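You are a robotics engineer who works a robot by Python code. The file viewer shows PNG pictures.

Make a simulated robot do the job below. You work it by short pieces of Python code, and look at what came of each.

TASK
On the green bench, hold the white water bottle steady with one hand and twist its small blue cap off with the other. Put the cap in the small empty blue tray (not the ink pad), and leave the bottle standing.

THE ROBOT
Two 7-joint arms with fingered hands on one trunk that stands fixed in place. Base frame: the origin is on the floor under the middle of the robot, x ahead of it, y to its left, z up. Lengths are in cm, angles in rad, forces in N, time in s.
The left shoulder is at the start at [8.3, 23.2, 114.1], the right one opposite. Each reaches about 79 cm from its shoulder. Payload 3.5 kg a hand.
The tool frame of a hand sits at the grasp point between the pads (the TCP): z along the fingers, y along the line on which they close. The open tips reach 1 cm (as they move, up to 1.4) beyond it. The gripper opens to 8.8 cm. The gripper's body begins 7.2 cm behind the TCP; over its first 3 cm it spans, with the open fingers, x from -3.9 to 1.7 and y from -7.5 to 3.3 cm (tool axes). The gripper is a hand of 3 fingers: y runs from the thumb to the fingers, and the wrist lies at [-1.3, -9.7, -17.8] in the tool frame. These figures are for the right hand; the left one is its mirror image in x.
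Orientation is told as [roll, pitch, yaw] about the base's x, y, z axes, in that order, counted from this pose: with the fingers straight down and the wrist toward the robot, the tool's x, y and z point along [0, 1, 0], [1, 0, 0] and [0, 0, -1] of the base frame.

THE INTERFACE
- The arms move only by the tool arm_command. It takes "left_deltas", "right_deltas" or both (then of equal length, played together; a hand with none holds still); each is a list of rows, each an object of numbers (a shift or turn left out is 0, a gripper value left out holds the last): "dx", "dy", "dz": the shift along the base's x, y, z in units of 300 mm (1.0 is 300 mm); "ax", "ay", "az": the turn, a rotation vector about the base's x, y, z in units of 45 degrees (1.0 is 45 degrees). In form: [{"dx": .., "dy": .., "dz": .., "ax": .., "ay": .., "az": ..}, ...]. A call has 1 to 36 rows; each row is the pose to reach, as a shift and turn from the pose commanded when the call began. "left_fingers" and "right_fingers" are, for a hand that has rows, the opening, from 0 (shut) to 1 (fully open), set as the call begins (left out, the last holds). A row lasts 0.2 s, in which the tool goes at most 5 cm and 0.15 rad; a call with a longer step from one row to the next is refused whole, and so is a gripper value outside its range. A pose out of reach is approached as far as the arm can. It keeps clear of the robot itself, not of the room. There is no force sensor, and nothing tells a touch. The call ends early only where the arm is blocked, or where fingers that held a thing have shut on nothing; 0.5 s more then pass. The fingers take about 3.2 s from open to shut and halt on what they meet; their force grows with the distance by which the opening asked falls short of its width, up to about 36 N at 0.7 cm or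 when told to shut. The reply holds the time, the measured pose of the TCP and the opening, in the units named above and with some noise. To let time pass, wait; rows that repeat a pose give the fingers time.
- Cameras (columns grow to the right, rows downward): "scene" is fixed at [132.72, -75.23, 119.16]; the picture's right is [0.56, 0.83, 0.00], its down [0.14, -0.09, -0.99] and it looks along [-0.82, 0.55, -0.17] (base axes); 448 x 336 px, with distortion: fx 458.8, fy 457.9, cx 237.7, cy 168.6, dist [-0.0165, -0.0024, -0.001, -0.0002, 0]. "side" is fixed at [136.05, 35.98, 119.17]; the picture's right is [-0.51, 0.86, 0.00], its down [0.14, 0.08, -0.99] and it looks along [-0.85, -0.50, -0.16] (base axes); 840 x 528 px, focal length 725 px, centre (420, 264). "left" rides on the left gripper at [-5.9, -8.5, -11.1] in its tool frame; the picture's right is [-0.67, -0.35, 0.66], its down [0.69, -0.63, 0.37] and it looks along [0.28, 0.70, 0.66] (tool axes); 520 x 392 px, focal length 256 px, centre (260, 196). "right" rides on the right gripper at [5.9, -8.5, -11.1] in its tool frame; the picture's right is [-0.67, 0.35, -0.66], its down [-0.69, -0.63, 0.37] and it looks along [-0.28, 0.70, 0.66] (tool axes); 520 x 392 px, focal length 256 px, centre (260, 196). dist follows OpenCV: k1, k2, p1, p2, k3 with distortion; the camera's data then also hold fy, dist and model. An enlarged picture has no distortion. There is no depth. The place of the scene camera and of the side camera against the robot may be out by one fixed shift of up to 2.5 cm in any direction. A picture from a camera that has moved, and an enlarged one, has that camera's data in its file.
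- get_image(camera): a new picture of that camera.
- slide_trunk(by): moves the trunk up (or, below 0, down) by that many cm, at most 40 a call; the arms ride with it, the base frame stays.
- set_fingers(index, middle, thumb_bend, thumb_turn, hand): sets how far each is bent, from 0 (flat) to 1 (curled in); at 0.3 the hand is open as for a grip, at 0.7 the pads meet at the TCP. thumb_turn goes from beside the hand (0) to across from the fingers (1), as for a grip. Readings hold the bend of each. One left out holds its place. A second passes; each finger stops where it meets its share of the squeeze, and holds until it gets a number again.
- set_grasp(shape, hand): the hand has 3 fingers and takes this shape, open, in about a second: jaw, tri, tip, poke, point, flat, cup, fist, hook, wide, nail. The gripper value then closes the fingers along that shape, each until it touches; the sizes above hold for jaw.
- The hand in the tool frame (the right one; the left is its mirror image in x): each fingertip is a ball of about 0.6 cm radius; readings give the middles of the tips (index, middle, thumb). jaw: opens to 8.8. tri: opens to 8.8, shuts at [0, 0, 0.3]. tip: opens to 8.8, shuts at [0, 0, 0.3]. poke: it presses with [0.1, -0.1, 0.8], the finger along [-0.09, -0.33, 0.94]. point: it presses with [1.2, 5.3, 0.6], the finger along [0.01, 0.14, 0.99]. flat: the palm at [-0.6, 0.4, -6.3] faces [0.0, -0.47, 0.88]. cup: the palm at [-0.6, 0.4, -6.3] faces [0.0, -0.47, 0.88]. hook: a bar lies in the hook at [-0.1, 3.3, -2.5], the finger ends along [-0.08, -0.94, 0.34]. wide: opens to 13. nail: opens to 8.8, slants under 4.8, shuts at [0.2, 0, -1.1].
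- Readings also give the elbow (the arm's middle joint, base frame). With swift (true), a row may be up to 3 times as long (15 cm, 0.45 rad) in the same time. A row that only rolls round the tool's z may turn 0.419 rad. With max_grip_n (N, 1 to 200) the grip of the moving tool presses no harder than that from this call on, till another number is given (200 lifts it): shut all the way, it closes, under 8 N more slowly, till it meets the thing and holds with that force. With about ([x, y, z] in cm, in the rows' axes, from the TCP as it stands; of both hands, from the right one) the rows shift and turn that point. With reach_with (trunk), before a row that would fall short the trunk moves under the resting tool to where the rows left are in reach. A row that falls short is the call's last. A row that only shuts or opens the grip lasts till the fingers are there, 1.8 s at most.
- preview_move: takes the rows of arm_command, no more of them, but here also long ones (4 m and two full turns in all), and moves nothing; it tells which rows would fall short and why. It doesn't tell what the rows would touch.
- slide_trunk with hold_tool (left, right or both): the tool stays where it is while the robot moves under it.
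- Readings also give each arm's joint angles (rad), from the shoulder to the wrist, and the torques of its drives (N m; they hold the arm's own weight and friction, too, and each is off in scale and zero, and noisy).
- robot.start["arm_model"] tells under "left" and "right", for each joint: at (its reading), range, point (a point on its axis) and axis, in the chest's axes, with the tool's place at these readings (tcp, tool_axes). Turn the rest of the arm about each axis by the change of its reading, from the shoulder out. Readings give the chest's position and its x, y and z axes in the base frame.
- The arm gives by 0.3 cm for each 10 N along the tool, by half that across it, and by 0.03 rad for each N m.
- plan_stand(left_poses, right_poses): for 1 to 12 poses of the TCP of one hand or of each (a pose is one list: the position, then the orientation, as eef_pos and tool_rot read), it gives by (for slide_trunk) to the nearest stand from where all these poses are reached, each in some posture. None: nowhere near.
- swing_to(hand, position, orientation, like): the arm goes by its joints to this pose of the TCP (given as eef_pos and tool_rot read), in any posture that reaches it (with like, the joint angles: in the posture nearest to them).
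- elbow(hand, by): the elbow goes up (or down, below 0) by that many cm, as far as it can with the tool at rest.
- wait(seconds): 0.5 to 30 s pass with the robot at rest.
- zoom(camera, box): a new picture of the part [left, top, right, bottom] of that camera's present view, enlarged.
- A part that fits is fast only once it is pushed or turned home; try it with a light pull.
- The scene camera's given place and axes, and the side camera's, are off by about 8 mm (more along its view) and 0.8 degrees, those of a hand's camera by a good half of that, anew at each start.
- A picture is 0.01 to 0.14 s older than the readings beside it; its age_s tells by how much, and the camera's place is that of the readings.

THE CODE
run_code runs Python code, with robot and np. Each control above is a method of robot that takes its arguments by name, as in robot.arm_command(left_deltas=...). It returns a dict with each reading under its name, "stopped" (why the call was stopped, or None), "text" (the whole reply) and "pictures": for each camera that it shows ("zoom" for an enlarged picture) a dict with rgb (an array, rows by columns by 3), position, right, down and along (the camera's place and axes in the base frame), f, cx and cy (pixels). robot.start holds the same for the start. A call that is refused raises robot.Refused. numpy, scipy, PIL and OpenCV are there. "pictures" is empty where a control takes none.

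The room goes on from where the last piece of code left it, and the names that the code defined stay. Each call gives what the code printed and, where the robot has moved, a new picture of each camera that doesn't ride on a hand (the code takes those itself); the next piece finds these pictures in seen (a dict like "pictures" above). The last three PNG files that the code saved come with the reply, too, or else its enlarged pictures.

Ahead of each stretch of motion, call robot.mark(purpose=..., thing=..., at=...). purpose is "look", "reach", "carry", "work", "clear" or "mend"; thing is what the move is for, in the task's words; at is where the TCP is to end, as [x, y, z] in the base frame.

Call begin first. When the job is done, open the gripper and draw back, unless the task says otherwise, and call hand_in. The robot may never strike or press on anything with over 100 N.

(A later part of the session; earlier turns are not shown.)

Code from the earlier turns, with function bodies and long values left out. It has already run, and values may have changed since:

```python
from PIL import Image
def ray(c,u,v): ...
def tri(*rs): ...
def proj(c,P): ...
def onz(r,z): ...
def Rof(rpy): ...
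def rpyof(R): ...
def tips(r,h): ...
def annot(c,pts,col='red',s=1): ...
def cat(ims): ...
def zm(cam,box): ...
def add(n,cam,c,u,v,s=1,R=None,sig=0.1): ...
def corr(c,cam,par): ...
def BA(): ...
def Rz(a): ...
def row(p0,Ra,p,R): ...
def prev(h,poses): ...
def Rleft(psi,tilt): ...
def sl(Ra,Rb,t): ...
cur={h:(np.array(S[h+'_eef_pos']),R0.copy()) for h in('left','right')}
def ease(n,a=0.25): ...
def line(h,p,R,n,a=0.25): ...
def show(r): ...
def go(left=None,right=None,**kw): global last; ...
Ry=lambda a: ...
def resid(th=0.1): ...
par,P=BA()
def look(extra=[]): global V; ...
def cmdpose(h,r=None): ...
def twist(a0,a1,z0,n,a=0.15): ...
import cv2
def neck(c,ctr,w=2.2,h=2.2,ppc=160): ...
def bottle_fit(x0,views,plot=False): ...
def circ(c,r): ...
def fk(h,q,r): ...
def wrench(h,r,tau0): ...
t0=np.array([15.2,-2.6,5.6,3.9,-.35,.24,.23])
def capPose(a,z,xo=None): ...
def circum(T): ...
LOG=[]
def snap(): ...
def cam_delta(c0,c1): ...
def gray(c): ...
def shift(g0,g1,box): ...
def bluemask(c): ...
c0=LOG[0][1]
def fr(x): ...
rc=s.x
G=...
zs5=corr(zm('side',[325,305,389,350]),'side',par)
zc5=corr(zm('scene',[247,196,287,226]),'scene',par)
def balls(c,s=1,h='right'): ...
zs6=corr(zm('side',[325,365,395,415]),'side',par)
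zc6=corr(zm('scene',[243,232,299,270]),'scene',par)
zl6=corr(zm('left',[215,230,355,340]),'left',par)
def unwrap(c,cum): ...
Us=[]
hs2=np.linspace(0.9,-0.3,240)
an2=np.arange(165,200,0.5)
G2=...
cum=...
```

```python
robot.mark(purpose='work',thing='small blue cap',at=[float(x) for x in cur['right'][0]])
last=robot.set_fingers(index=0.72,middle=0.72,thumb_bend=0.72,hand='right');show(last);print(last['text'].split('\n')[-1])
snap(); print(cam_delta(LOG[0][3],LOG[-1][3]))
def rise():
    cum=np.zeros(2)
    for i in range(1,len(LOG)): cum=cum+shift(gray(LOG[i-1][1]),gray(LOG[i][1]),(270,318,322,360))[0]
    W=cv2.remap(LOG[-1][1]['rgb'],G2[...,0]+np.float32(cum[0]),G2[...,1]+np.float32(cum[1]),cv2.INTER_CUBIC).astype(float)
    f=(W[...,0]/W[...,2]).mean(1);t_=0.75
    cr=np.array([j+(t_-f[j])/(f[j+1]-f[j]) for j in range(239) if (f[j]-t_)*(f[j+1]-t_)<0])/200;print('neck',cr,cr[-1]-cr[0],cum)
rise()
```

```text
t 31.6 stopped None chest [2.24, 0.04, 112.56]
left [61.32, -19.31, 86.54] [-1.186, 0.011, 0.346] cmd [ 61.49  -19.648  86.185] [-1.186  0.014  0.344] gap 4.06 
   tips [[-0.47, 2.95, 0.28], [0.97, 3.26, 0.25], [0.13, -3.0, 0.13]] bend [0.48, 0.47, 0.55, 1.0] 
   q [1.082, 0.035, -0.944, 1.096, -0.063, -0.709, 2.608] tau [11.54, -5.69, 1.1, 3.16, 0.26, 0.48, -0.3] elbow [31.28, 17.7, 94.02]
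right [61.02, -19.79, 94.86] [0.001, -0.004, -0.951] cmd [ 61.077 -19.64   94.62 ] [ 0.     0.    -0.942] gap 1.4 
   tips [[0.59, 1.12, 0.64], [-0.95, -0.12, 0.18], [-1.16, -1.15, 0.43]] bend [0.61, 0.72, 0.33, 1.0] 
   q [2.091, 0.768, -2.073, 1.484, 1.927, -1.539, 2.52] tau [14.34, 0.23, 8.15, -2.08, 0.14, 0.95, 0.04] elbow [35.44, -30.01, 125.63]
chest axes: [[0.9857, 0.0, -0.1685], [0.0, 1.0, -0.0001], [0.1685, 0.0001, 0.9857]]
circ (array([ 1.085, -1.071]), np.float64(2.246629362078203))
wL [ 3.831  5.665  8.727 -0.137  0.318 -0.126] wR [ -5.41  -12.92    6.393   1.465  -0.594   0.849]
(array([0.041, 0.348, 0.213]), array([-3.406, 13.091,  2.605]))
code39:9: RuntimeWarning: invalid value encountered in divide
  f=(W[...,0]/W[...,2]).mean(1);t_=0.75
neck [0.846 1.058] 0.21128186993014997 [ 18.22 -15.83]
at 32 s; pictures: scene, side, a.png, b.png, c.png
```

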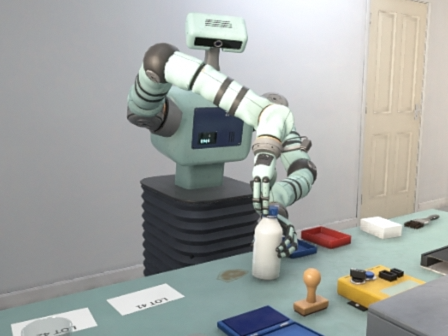

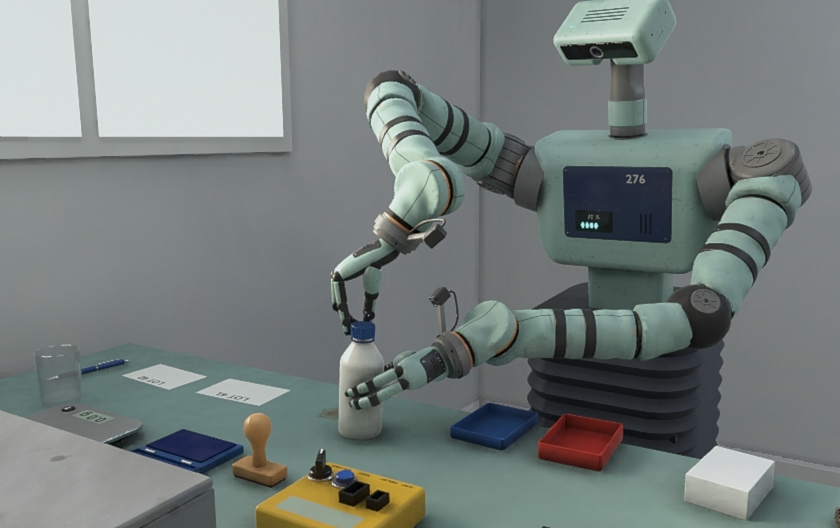

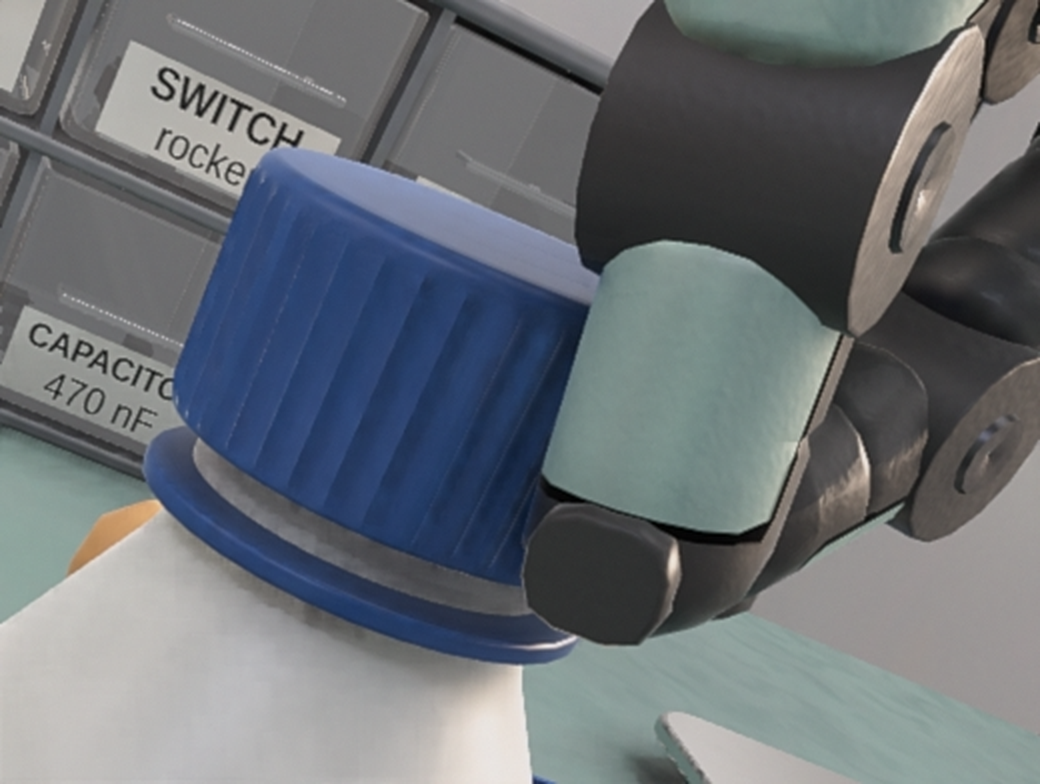

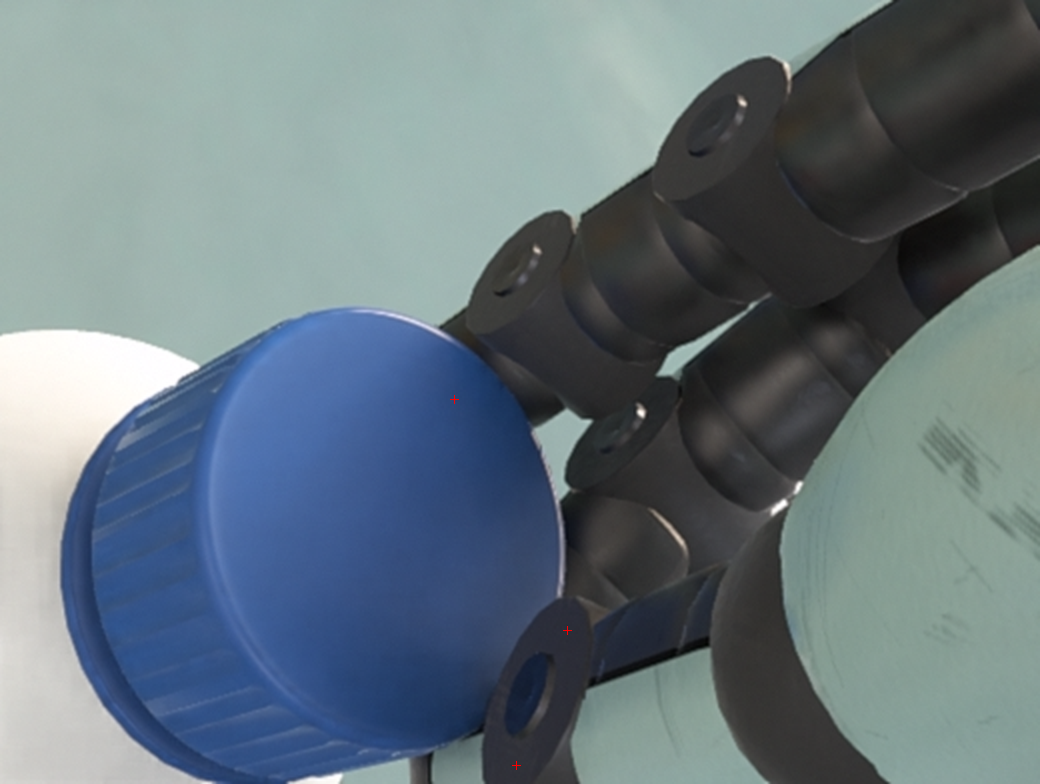

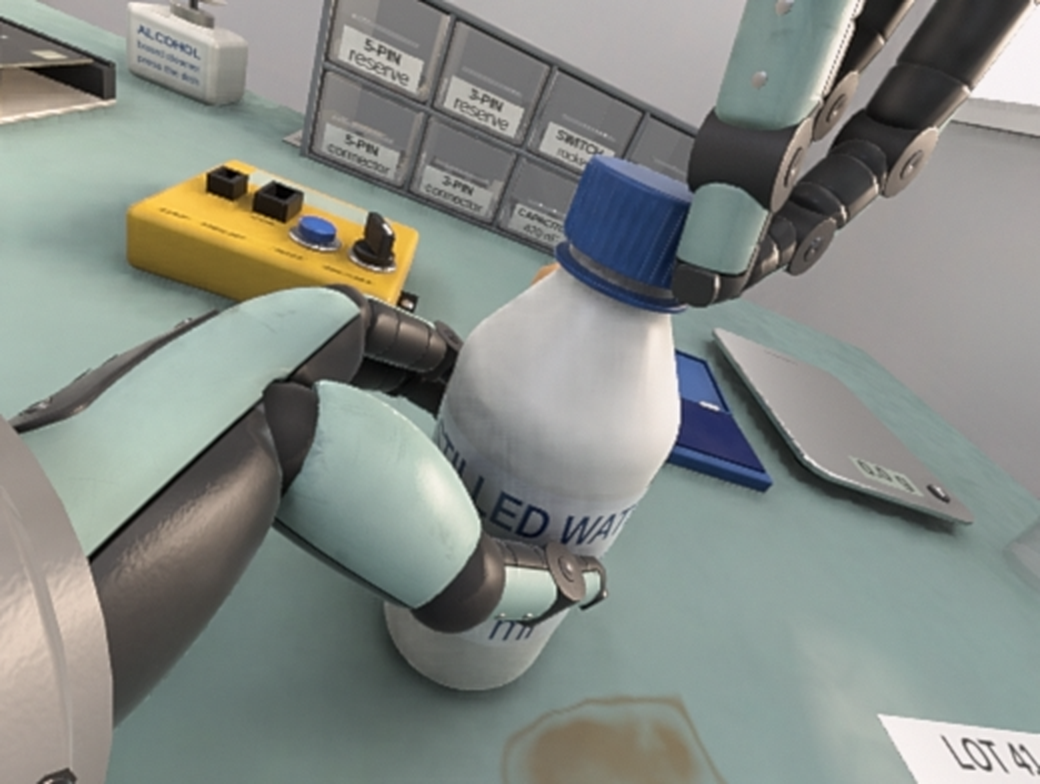

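```python
annot(zm('side',[310,230,430,350]),[]).save('a.png');annot(zm('scene',[225,140,320,225]),[],s=2).save('b.png');annot(zm('right',[170,100,520,392]),[],s=2).save('c.png')
print(last['text'])
```

```text
time_s: 31.6
left_eef_pos: [61.32, -19.31, 86.54]
left_tool_rot: [-1.186, 0.011, 0.346]
left_finger_gap: 4.06
left_shape: jaw
left_bend: [0.48, 0.47, 0.55, 1.0]
left_fingertips: [[-0.47, 2.95, 0.28], [0.97, 3.26, 0.25], [0.13, -3.0, 0.13]]
left_joint angles: [1.082, 0.035, -0.944, 1.096, -0.063, -0.709, 2.608]
left_joint torques: [11.54, -5.69, 1.1, 3.16, 0.26, 0.48, -0.3]
left_elbow: [31.28, 17.7, 94.02]
right_eef_pos: [61.02, -19.79, 94.86]
right_tool_rot: [0.001, -0.004, -0.951]
right_finger_gap: 1.4
right_shape: fingers
right_bend: [0.61, 0.72, 0.33, 1.0]
right_fingertips: [[0.59, 1.12, 0.64], [-0.95, -0.12, 0.18], [-1.16, -1.15, 0.43]]
right_joint angles: [2.091, 0.768, -2.073, 1.484, 1.927, -1.539, 2.52]
right_joint torques: [14.34, 0.23, 8.15, -2.08, 0.14, 0.95, 0.04]
right_elbow: [35.44, -30.01, 125.63]
trunk travel left (down, up): [-20.3, 25.2]
chest position: [2.24, 0.04, 112.56]
chest axes: [[0.9857, 0.0, -0.1685], [0.0, 1.0, -0.0001], [0.1685, 0.0001, 0.9857]]
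at 32 s; pictures: a.png, b.png, c.png
```

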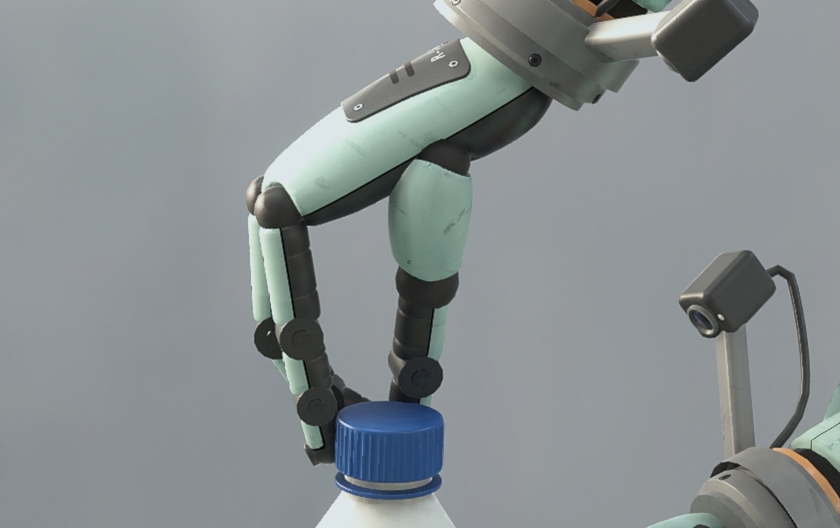

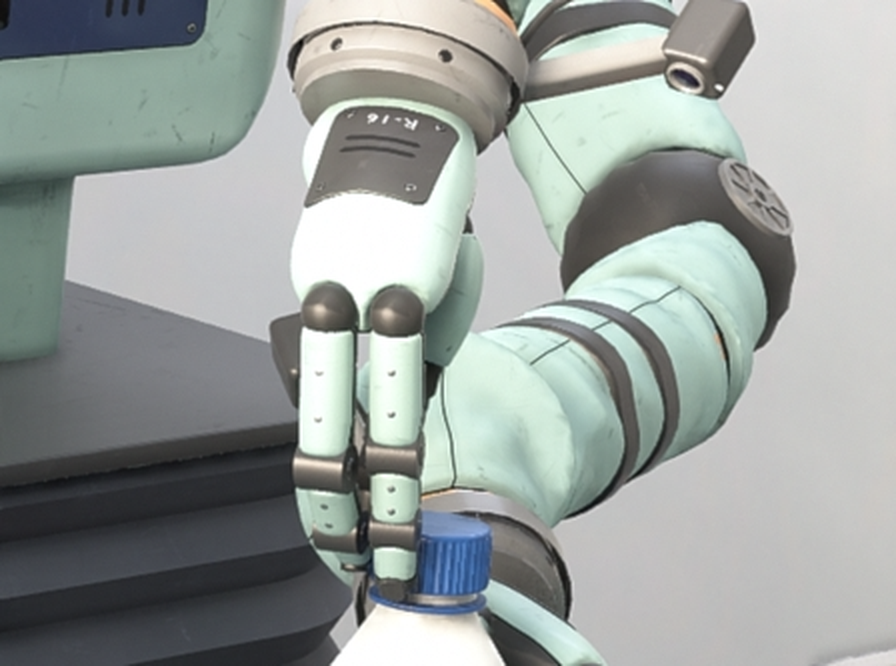

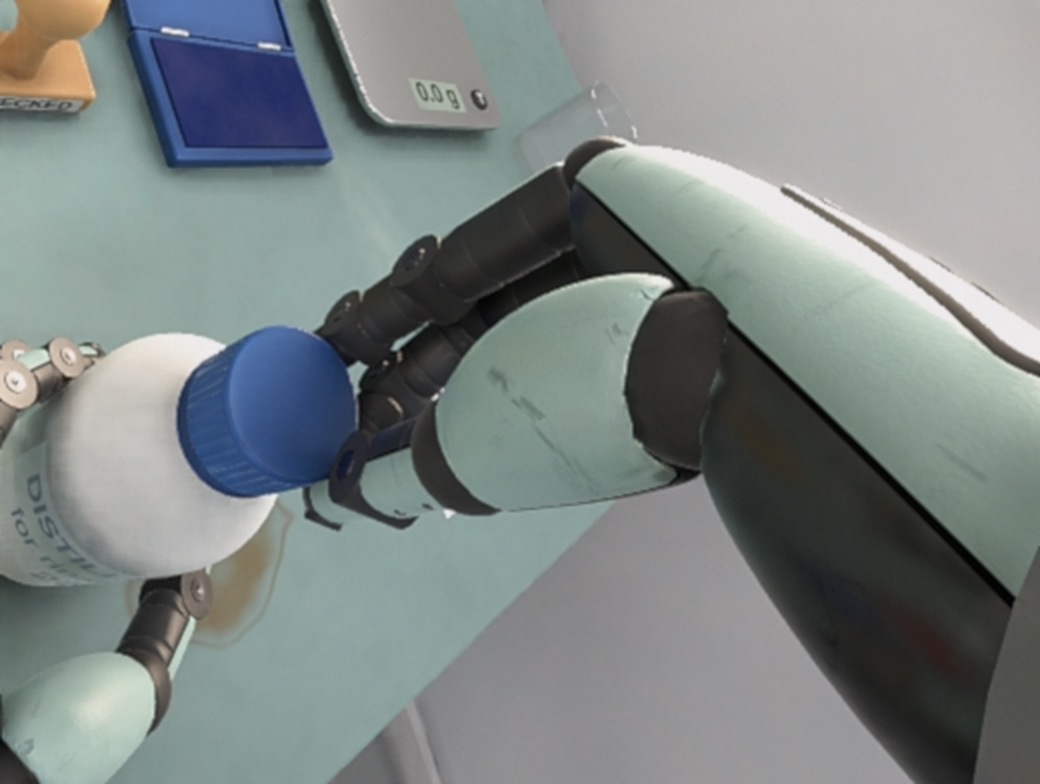

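```python
zs7=corr(zm('side',[330,305,394,350]),'side',par);zc7=corr(zm('scene',[250,196,290,226]),'scene',par)
balls(zs7).save('a.png');balls(zc7,2).save('b.png')
zl7=corr(zm('left',[245,50,405,170]),'left',par);balls(zl7,2).save('c.png')
print(tips(last,'right'))
```

```text
[[ 62.153 -20.361  94.225]
 [ 60.178 -20.245  94.679]
 [ 59.409 -19.529  94.424]]
at 32 s; pictures: a.png, b.png, c.png
```

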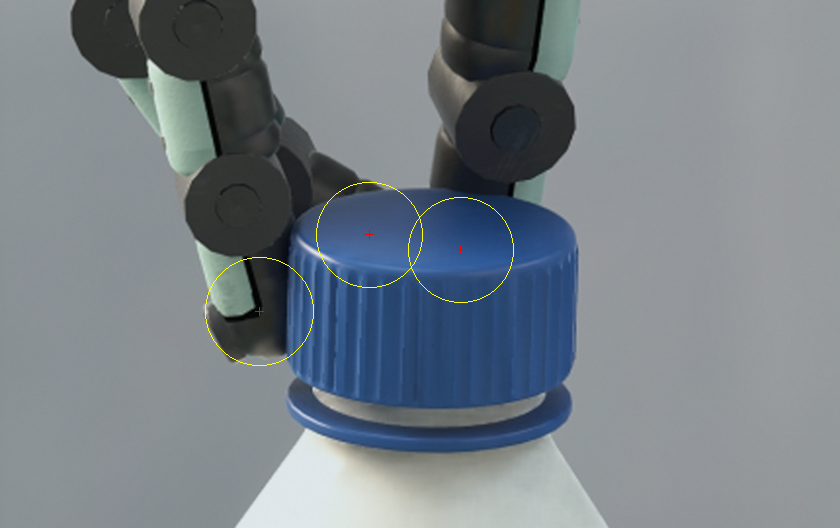

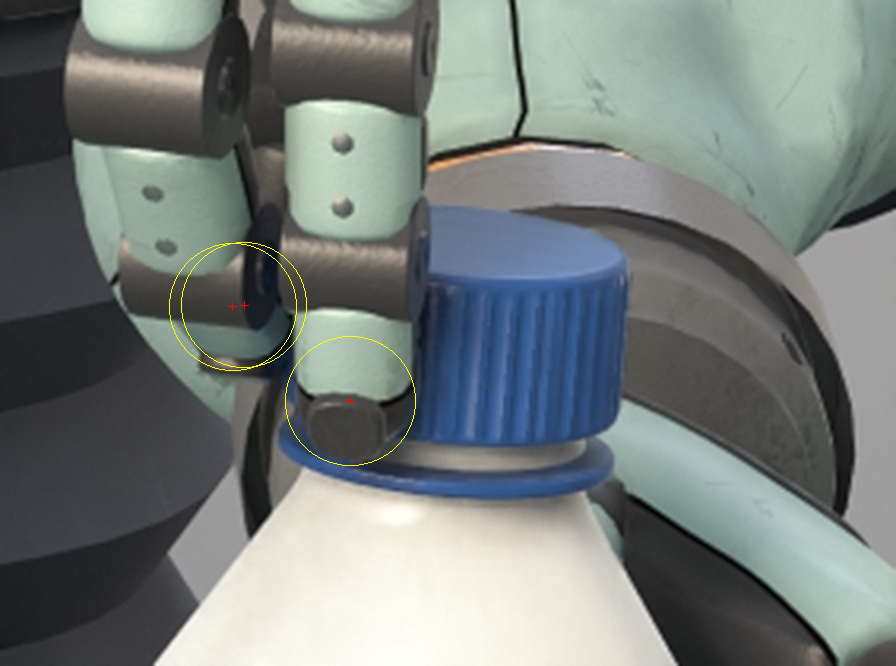

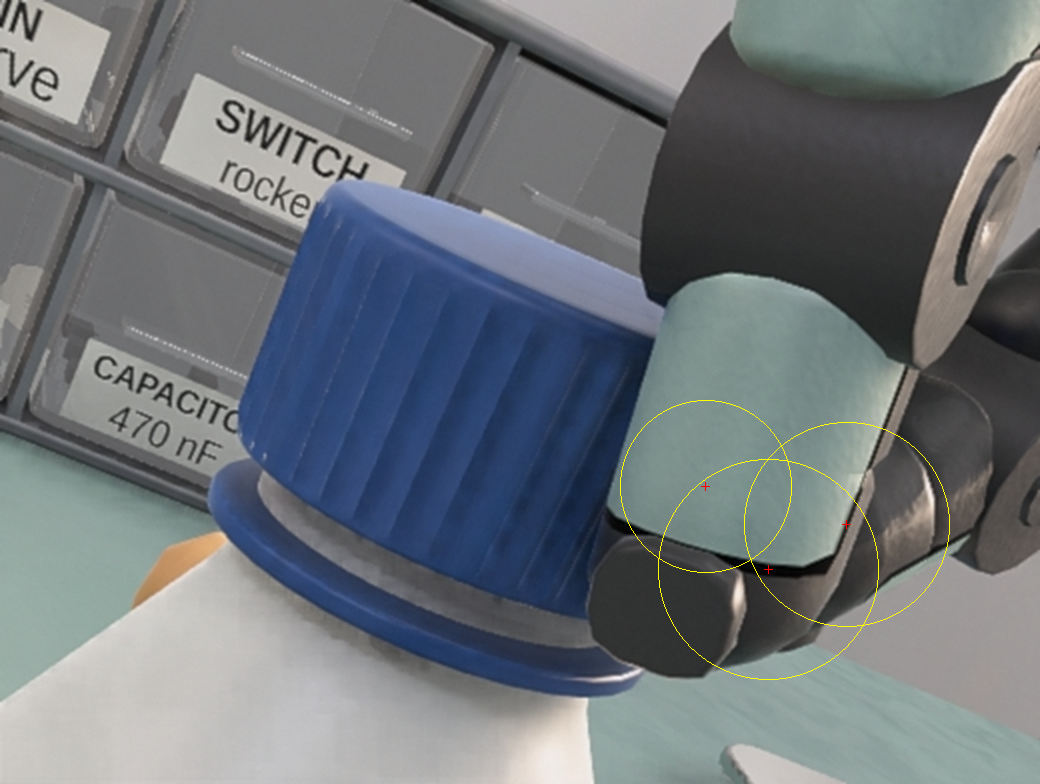

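```python
cur['right']=(cmdpose('right'),cur['right'][1]);print(cur['right'][0])
p0,Ra=cur['right']
pe=np.array([61.9,-19.3,96.6])
robot.mark(purpose='mend',thing='small blue cap',at=[float(x) for x in pe])
r=go(right=[(p0+[-0.1,-0.5,0.2],Ra),(p0+[-0.15,-0.8,1.0],Ra),(p0+[-0.1,-0.8,2.0],Ra)])
if r['stopped']:
    cur['right']=(cur['right'][0],Rof(last['right_tool_rot']));cur['right']=(cmdpose('right'),cur['right'][1])
r=go(right=line('right',pe,Ry(-88),7,0.25),right_fingers=0.58)
print(r['right_shape'],cmdpose('right'),cmdpose('left'),wrench('left',last,t0)[0])
look()
```

```text
[ 61.093 -19.596  94.59 ]
t 32.7 stopped None chest [2.38, -0.05, 112.48]
left [61.4, -19.79, 86.38] [-1.187, 0.011, 0.344] cmd [ 61.49  -19.648  86.185] [-1.186  0.014  0.344] gap 4.05 
   tips [[-0.47, 2.95, 0.28], [0.89, 3.17, 0.28], [0.12, -2.98, 0.22]] bend [0.48, 0.47, 0.57, 1.0] 
   q [1.086, 0.028, -0.946, 1.089, -0.068, -0.705, 2.609] tau [11.43, -1.56, 2.9, 2.19, 0.05, -0.17, -0.15] elbow [31.13, 17.34, 94.24]
right [60.93, -20.35, 96.58] [0.0, 0.0, -0.95] cmd [ 60.993 -20.396  96.59 ] [ 0.     0.    -0.942] gap 0.25 
   tips [[0.46, -0.39, 0.15], [-1.02, -0.41, 0.21], [-1.09, -1.24, 0.32]] bend [0.73, 0.73, 0.7, 1.0] 
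   q [2.124, 0.803, -2.066, 1.503, 1.953, -1.56, 2.499] tau [15.9, 4.16, 6.06, -3.14, -0.5, -0.19, -0.02] elbow [34.78, -30.89, 126.59]
t 35.1 stopped None chest [2.41, -0.02, 112.48]
left [61.4, -19.77, 86.35] [-1.185, 0.009, 0.342] cmd [ 61.49  -19.648  86.185] [-1.186  0.014  0.344] gap 4.05 
   tips [[-0.47, 2.95, 0.28], [0.89, 3.17, 0.28], [0.12, -2.98, 0.22]] bend [0.48, 0.47, 0.55, 1.0] 
   q [1.086, 0.028, -0.946, 1.089, -0.072, -0.705, 2.609] tau [11.79, -1.86, 3.59, 2.8, 0.06, -0.06, 0.03] elbow [31.13, 17.34, 94.24]
right [61.97, -19.36, 96.54] [-0.004, 0.004, -1.543] cmd [ 61.9 -19.3  96.6] [ 0.     0.    -1.536] gap 5.17 
   tips [[0.41, 3.16, 0.33], [-0.99, 3.09, 0.32], [0.0, -3.18, 0.38]] bend [0.47, 0.47, 0.46, 1.0] 
   q [2.1, 0.534, -2.178, 1.058, 2.477, -1.883, 2.873] tau [16.65, 5.91, 4.42, -3.71, -0.53, -0.18, -0.14] elbow [36.76, -23.84, 124.32]
jaw [ 61.911 -19.344  96.63 ] [ 61.48  -19.655  86.193] [ 5.465 -4.106  4.093  0.039  0.061  0.064]
at 35 s; pictures: scene, side, a.png, b.png, c.png
```

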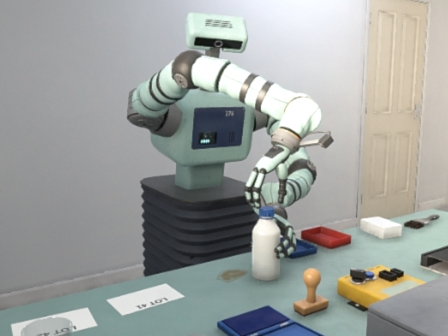

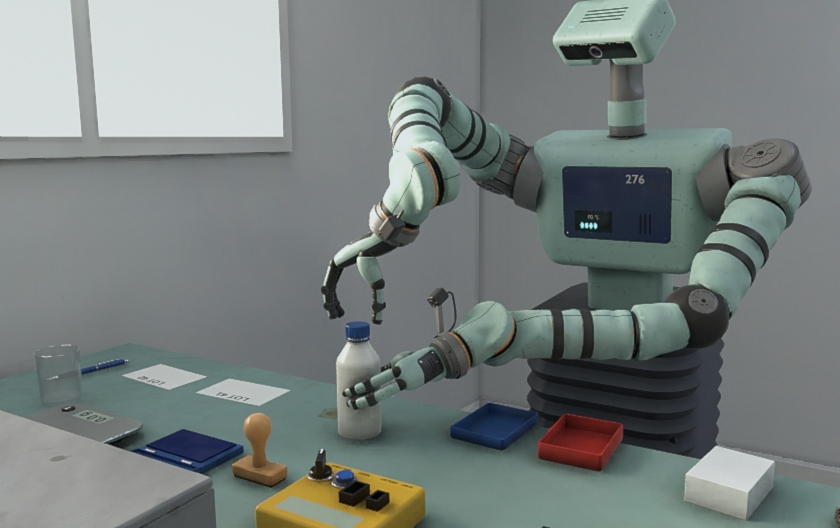

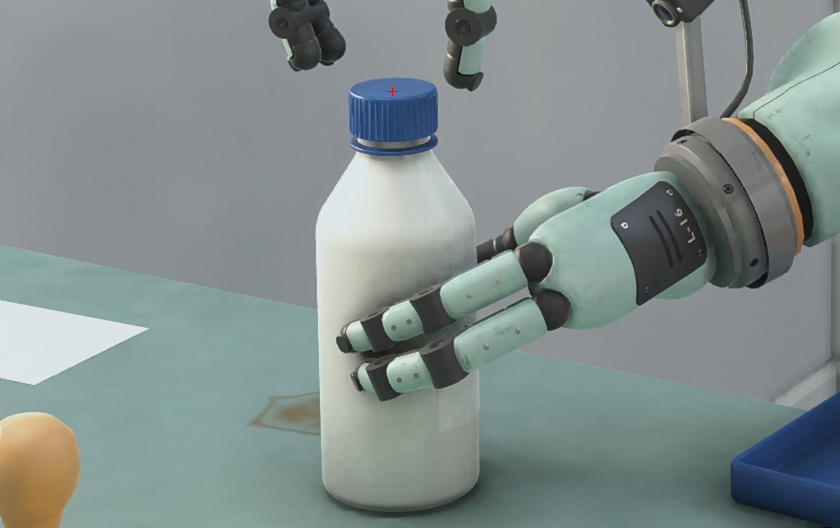

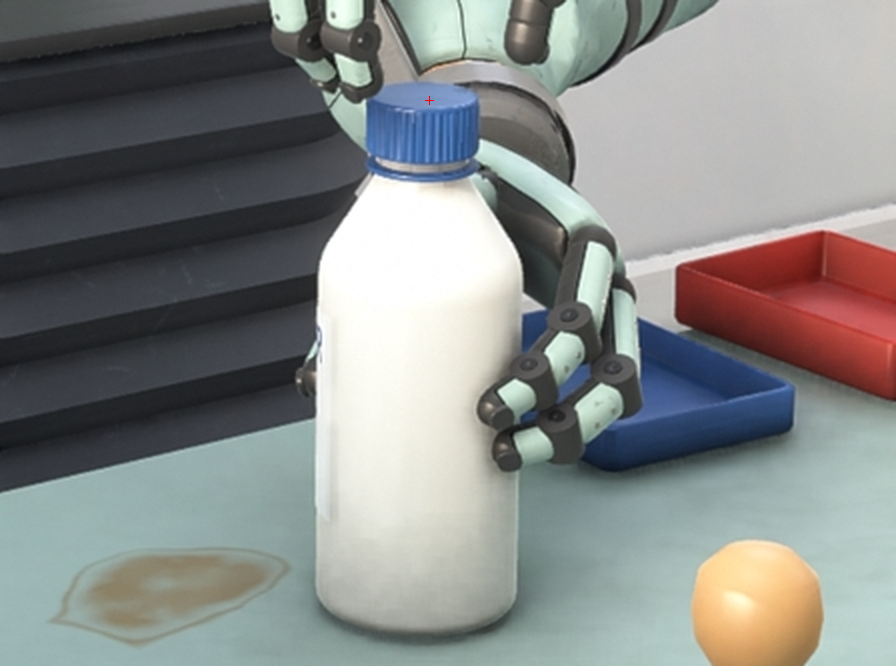

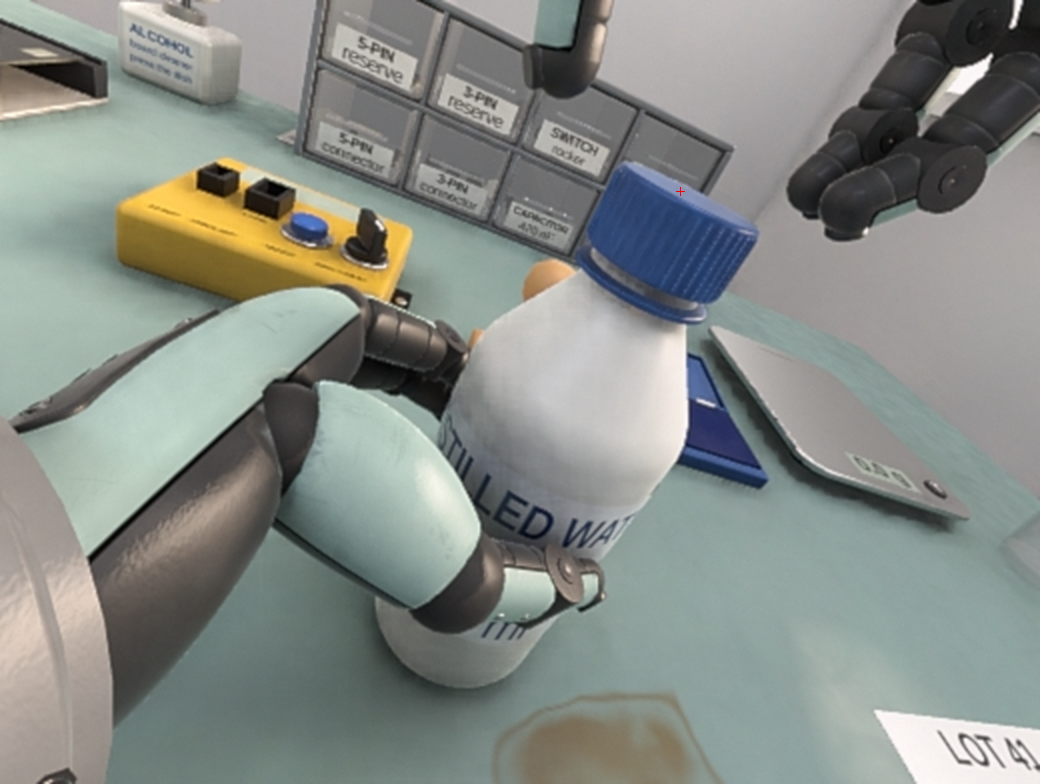

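```python
def rise(c=None):
    c=c or LOG[-1][1]
    a=gray(LOG[0][1])[318:360,270:322];cc=cv2.matchTemplate(gray(c),a,cv2.TM_CCOEFF_NORMED);j=np.unravel_index(cc.argmax(),cc.shape);cum=np.array([j[1]-270,j[0]-318],float)
    W=cv2.remap(c['rgb'],G2[...,0]+np.float32(cum[0]),G2[...,1]+np.float32(cum[1]),cv2.INTER_CUBIC).astype(float)
    f=np.median(W[...,0]/(W[...,2]+1e-3),1);t_=0.75
    cr=np.array([j+(t_-f[j])/(f[j+1]-f[j]) for j in range(239) if (f[j]-t_)*(f[j+1]-t_)<0])/200;print('neck',cr,cr[-1]-cr[0] if len(cr) else None,cum,cc.max())
    return cum
snap();rise()
ct=tri(ray(V['side'],393.5,89),ray(V['scene'],423/2,98/2))[0];print('cap',ct)
```

```text
circ (array([-0.134,  0.012]), np.float64(3.1947712206534353))
wL [ 5.465 -4.106  4.093  0.039  0.061  0.064] wR [-1.645  0.986  0.968 -0.15  -0.151 -0.055]
neck [0.388 0.606 0.883] 0.4949532481423172 [0. 2.] 0.89162755
cap [ 61.315 -19.436  95.128]
at 35 s; pictures: a.png, b.png, c.png
```

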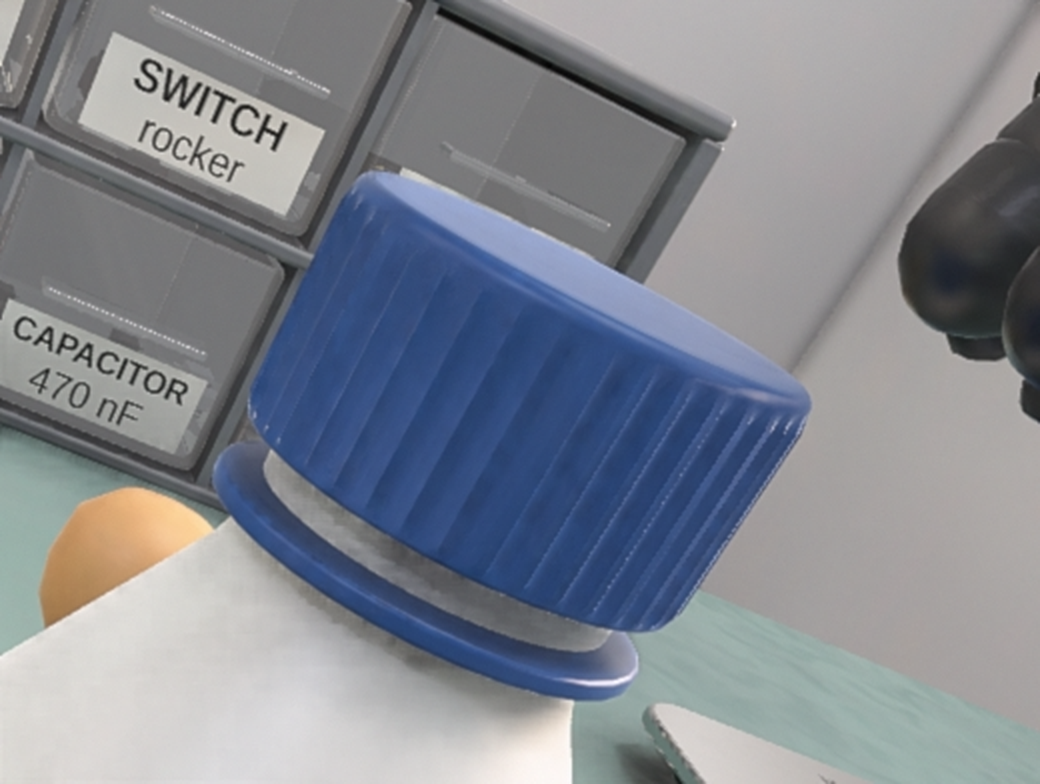

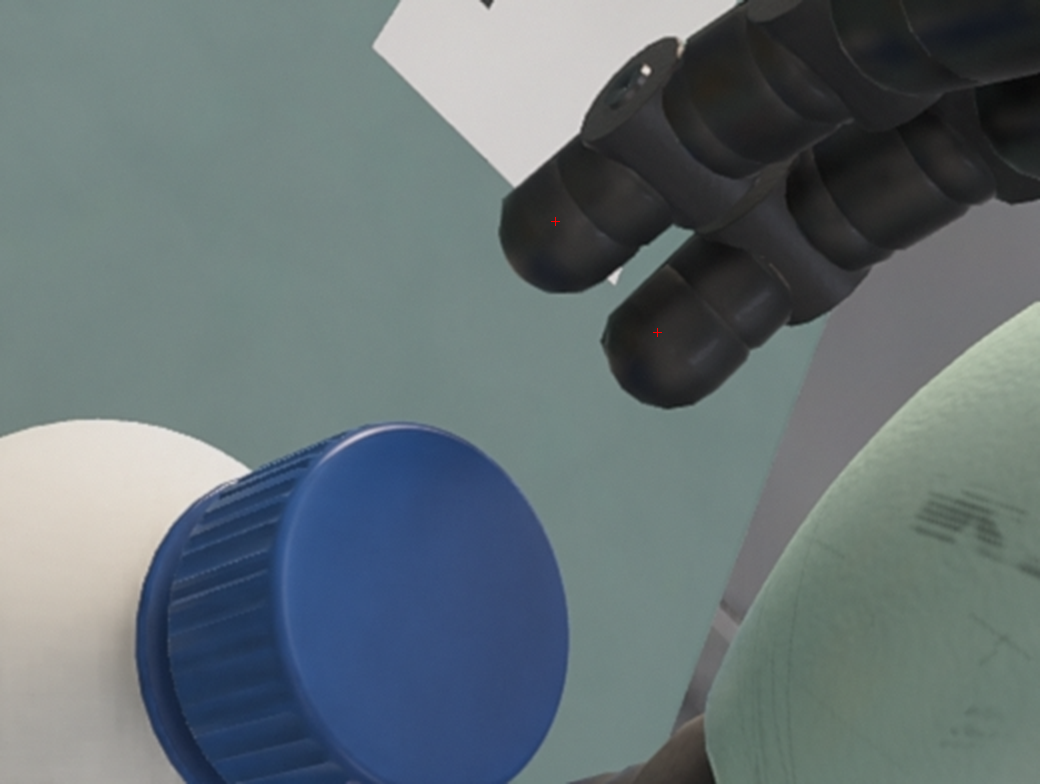

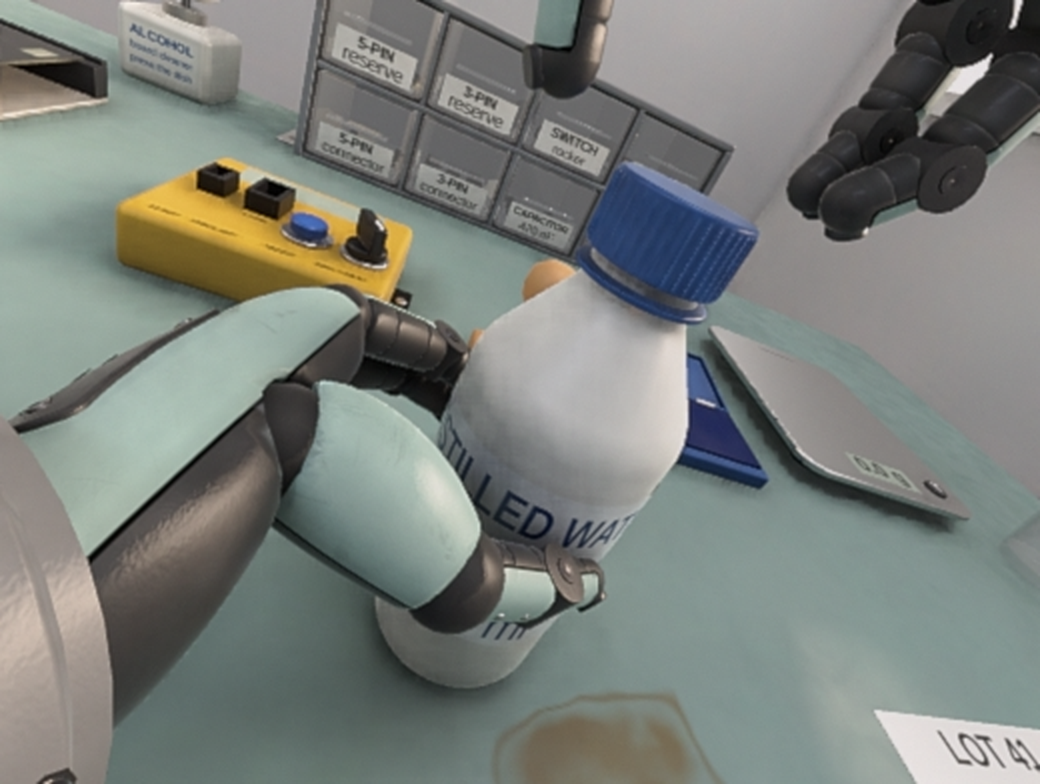

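```python
cur['right']=(cmdpose('right'),cur['right'][1])
CAP=np.array([61.33,-19.44]);XO=0.47
pr,Rr=capPose(-88,94.62)
robot.mark(purpose='mend',thing='small blue cap',at=[float(x) for x in pr])
r=go(right=line('right',pr,Rr,3,0.3)); tr0=np.array(r['right_joint torques'])
r=go(right=[(pr,Rr)]*7,right_fingers=0)
snap();rise();I0=len(LOG)-1;print(cam_delta(LOG[I0-1][3],LOG[-1][3]))
```

```text
t 36.1 stopped None chest [2.41, -0.03, 112.48]
left [61.5, -19.63, 86.45] [-1.183, 0.006, 0.344] cmd [ 61.49  -19.648  86.185] [-1.186  0.014  0.344] gap 4.05 
   tips [[-0.47, 2.95, 0.28], [0.89, 3.17, 0.28], [0.05, -3.02, 0.22]] bend [0.48, 0.47, 0.55, 1.0] 
   q [1.084, 0.028, -0.946, 1.087, -0.075, -0.705, 2.609] tau [12.44, -2.91, 4.26, 2.48, -0.05, 0.1, 0.23] elbow [30.68, 17.22, 94.31]
right [61.86, -19.46, 94.62] [-0.004, 0.004, -1.543] cmd [ 61.8   -19.424  94.62 ] [ 0.     0.    -1.536] gap 5.17 
   tips [[0.41, 3.16, 0.33], [-0.99, 3.09, 0.32], [0.0, -3.18, 0.38]] bend [0.47, 0.47, 0.46, 1.0] 
   q [2.068, 0.527, -2.182, 1.068, 2.443, -1.845, 2.882] tau [16.93, 5.76, 4.37, -3.81, -0.51, -0.16, -0.07] elbow [36.94, -23.82, 123.52]
t 39.0 stopped None chest [2.43, -0.03, 112.48]
left [61.47, -19.63, 86.45] [-1.183, 0.005, 0.344] cmd [ 61.49  -19.648  86.185] [-1.186  0.014  0.344] gap 4.05 
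   tips [[-0.47, 2.95, 0.28], [0.89, 3.17, 0.28], [0.05, -3.02, 0.22]] bend [0.48, 0.47, 0.55, 1.0] 
   q [1.082, 0.028, -0.946, 1.091, -0.079, -0.707, 2.611] tau [12.99, -2.22, 4.79, 2.3, -0.01, 0.11, 0.27] elbow [30.68, 17.22, 94.31]
right [61.9, -19.49, 94.63] [-0.004, 0.003, -1.544] cmd [ 61.8   -19.424  94.62 ] [ 0.     0.    -1.536] gap 1.93 
   tips [[0.57, 1.53, 0.29], [-0.93, 1.8, 0.19], [0.22, -1.72, 0.27]] bend [0.62, 0.59, 0.58, 1.0] 
   q [2.068, 0.527, -2.182, 1.066, 2.443, -1.847, 2.882] tau [17.04, 4.74, 5.11, -3.65, -0.07, -0.16, -0.2] elbow [36.94, -23.82, 123.52]
circ (array([-0.48 , -0.001]), np.float64(1.8561987852664734))
wL [-2.044  1.5    5.081  0.281  0.1    0.028] wR [-0.928 -2.608 -0.665  0.211 -0.612  0.293]
neck [0.394 0.611 0.888] 0.49399376634249287 [ 2. -1.] 0.95857275
(array([-0.012,  0.044, -0.076]), array([ 0.899, -5.364,  0.728]))
at 39 s; pictures: scene, side, a.png, b.png, c.png
```

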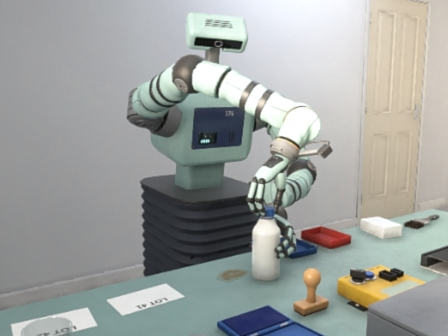

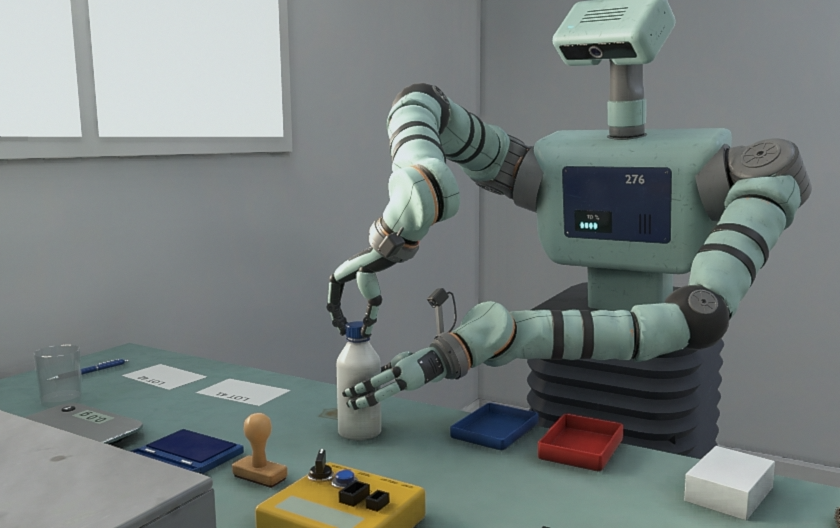

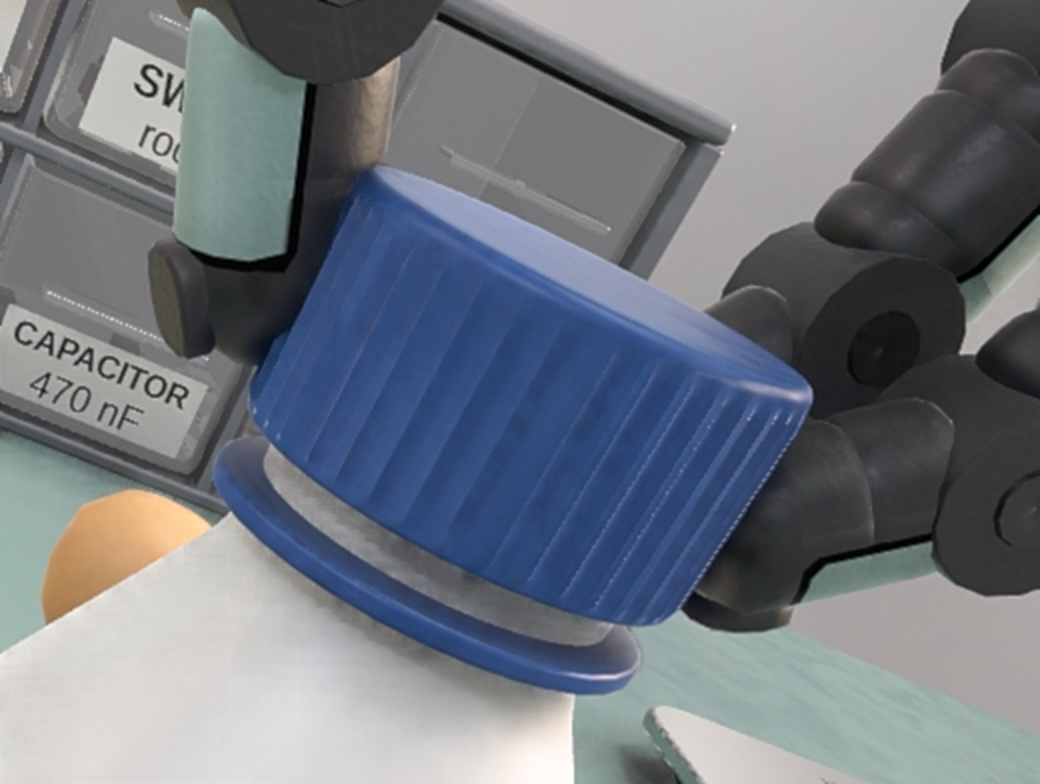

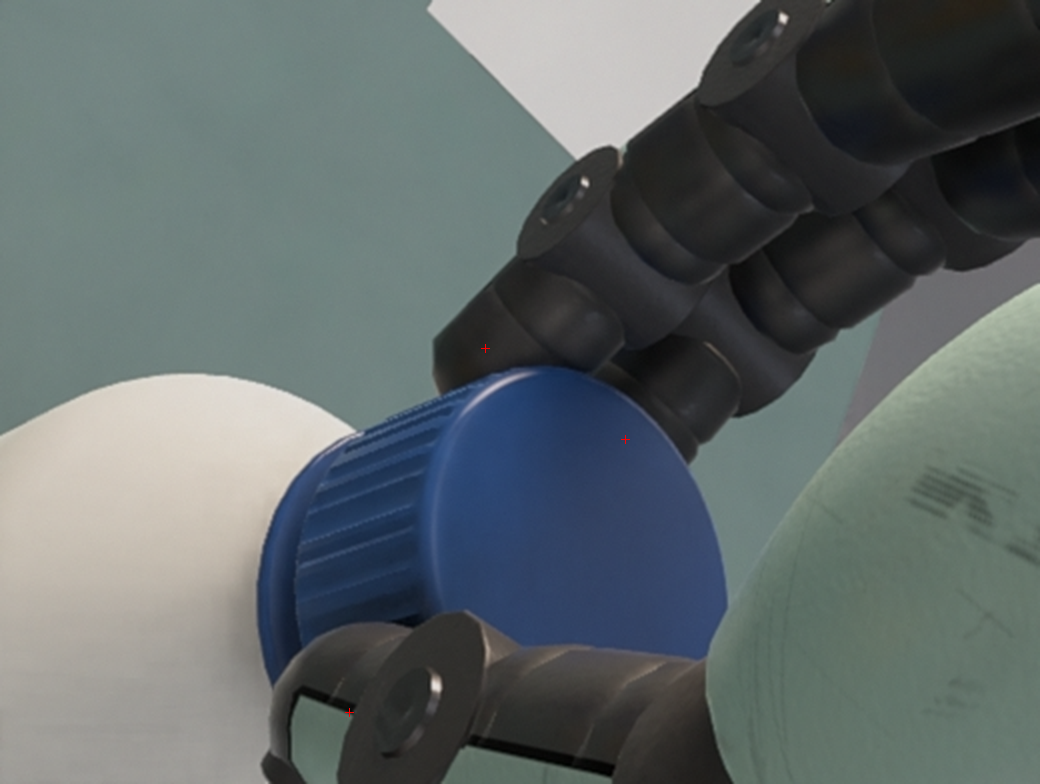

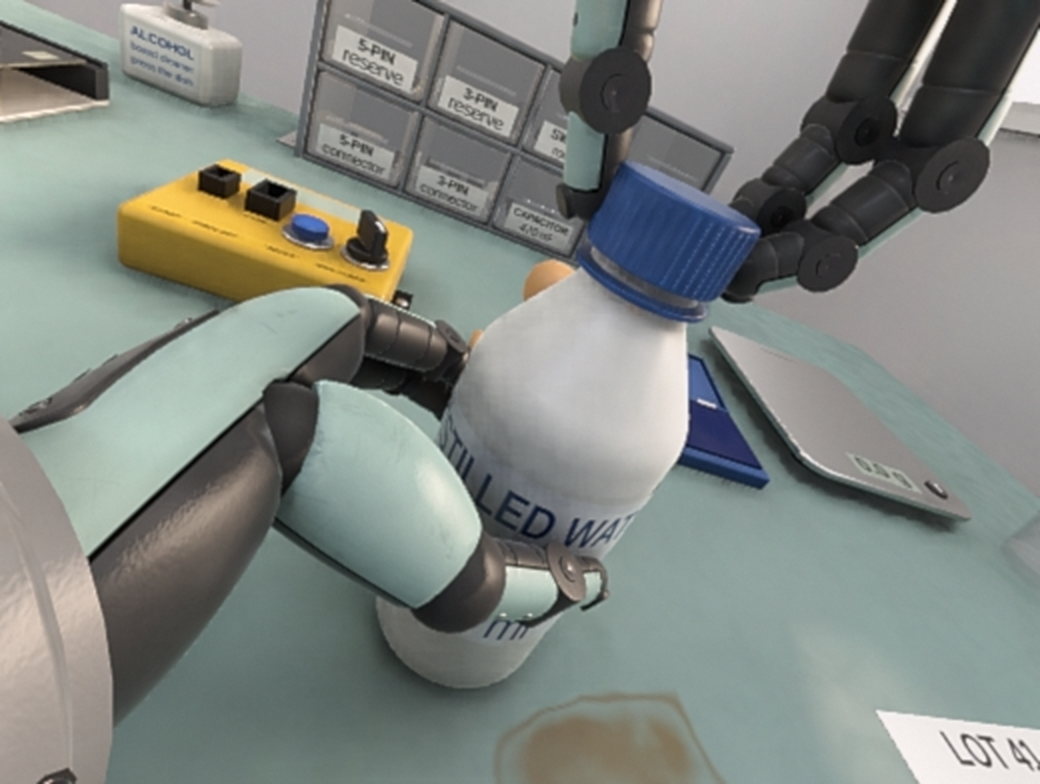

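```python
YAW=-88;ZC=94.62
def wind(da,dxo,n,dz=0,a=0.3):
    global YAW,XO,ZC
    ps=[capPose(YAW+da*t,ZC+dz*t,XO+dxo*t) for t in ease(n,a)]
    robot.mark(purpose='work',thing='small blue cap',at=[float(x) for x in ps[-1][0]])
    r=go(right=ps);YAW+=da;XO+=dxo;ZC+=dz
    snap();rise();print(cam_delta(LOG[I0-1][3],LOG[-1][3]))
wind(22,-0.35,7)
```

```text
t 40.8 stopped None chest [2.4, -0.02, 112.48]
left [61.36, -19.7, 86.44] [-1.185, 0.001, 0.352] cmd [ 61.49  -19.648  86.185] [-1.186  0.014  0.344] gap 4.03 
   tips [[-0.47, 2.95, 0.28], [0.89, 3.17, 0.28], [0.05, -3.02, 0.22]] bend [0.49, 0.47, 0.55, 1.0] 
   q [1.077, 0.024, -0.942, 1.093, -0.091, -0.717, 2.616] tau [13.38, -2.38, 5.47, 2.11, -0.09, 0.07, 0.35] elbow [30.71, 17.1, 93.92]
right [61.42, -19.43, 94.52] [-0.001, -0.002, -1.166] cmd [ 61.44  -19.391  94.62 ] [ 0.     0.    -1.152] gap 1.92 
   tips [[0.44, 1.51, 0.29], [-1.0, 1.62, 0.27], [0.87, -1.64, 0.04]] bend [0.63, 0.62, 0.59, 0.96] 
   q [2.093, 0.67, -2.112, 1.344, 2.108, -1.641, 2.658] tau [15.35, 2.5, 6.4, -2.25, 0.3, -0.27, -0.59] elbow [36.26, -27.47, 125.13]
circ (array([-0.416, -0.211]), np.float64(1.9221249341040774))
wL [-4.626  3.415  5.121  0.313  0.132 -0.121] wR [-0.46  -7.288  1.099  1.183 -1.114  0.444]
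neck [0.411 0.621 0.907] 0.4956248666938967 [1. 1.] 0.928256
(array([-0.054,  0.094, -0.073]), array([  2.255, -10.278,   8.272]))
at 41 s; pictures: scene, side, a.png, b.png, c.png
```

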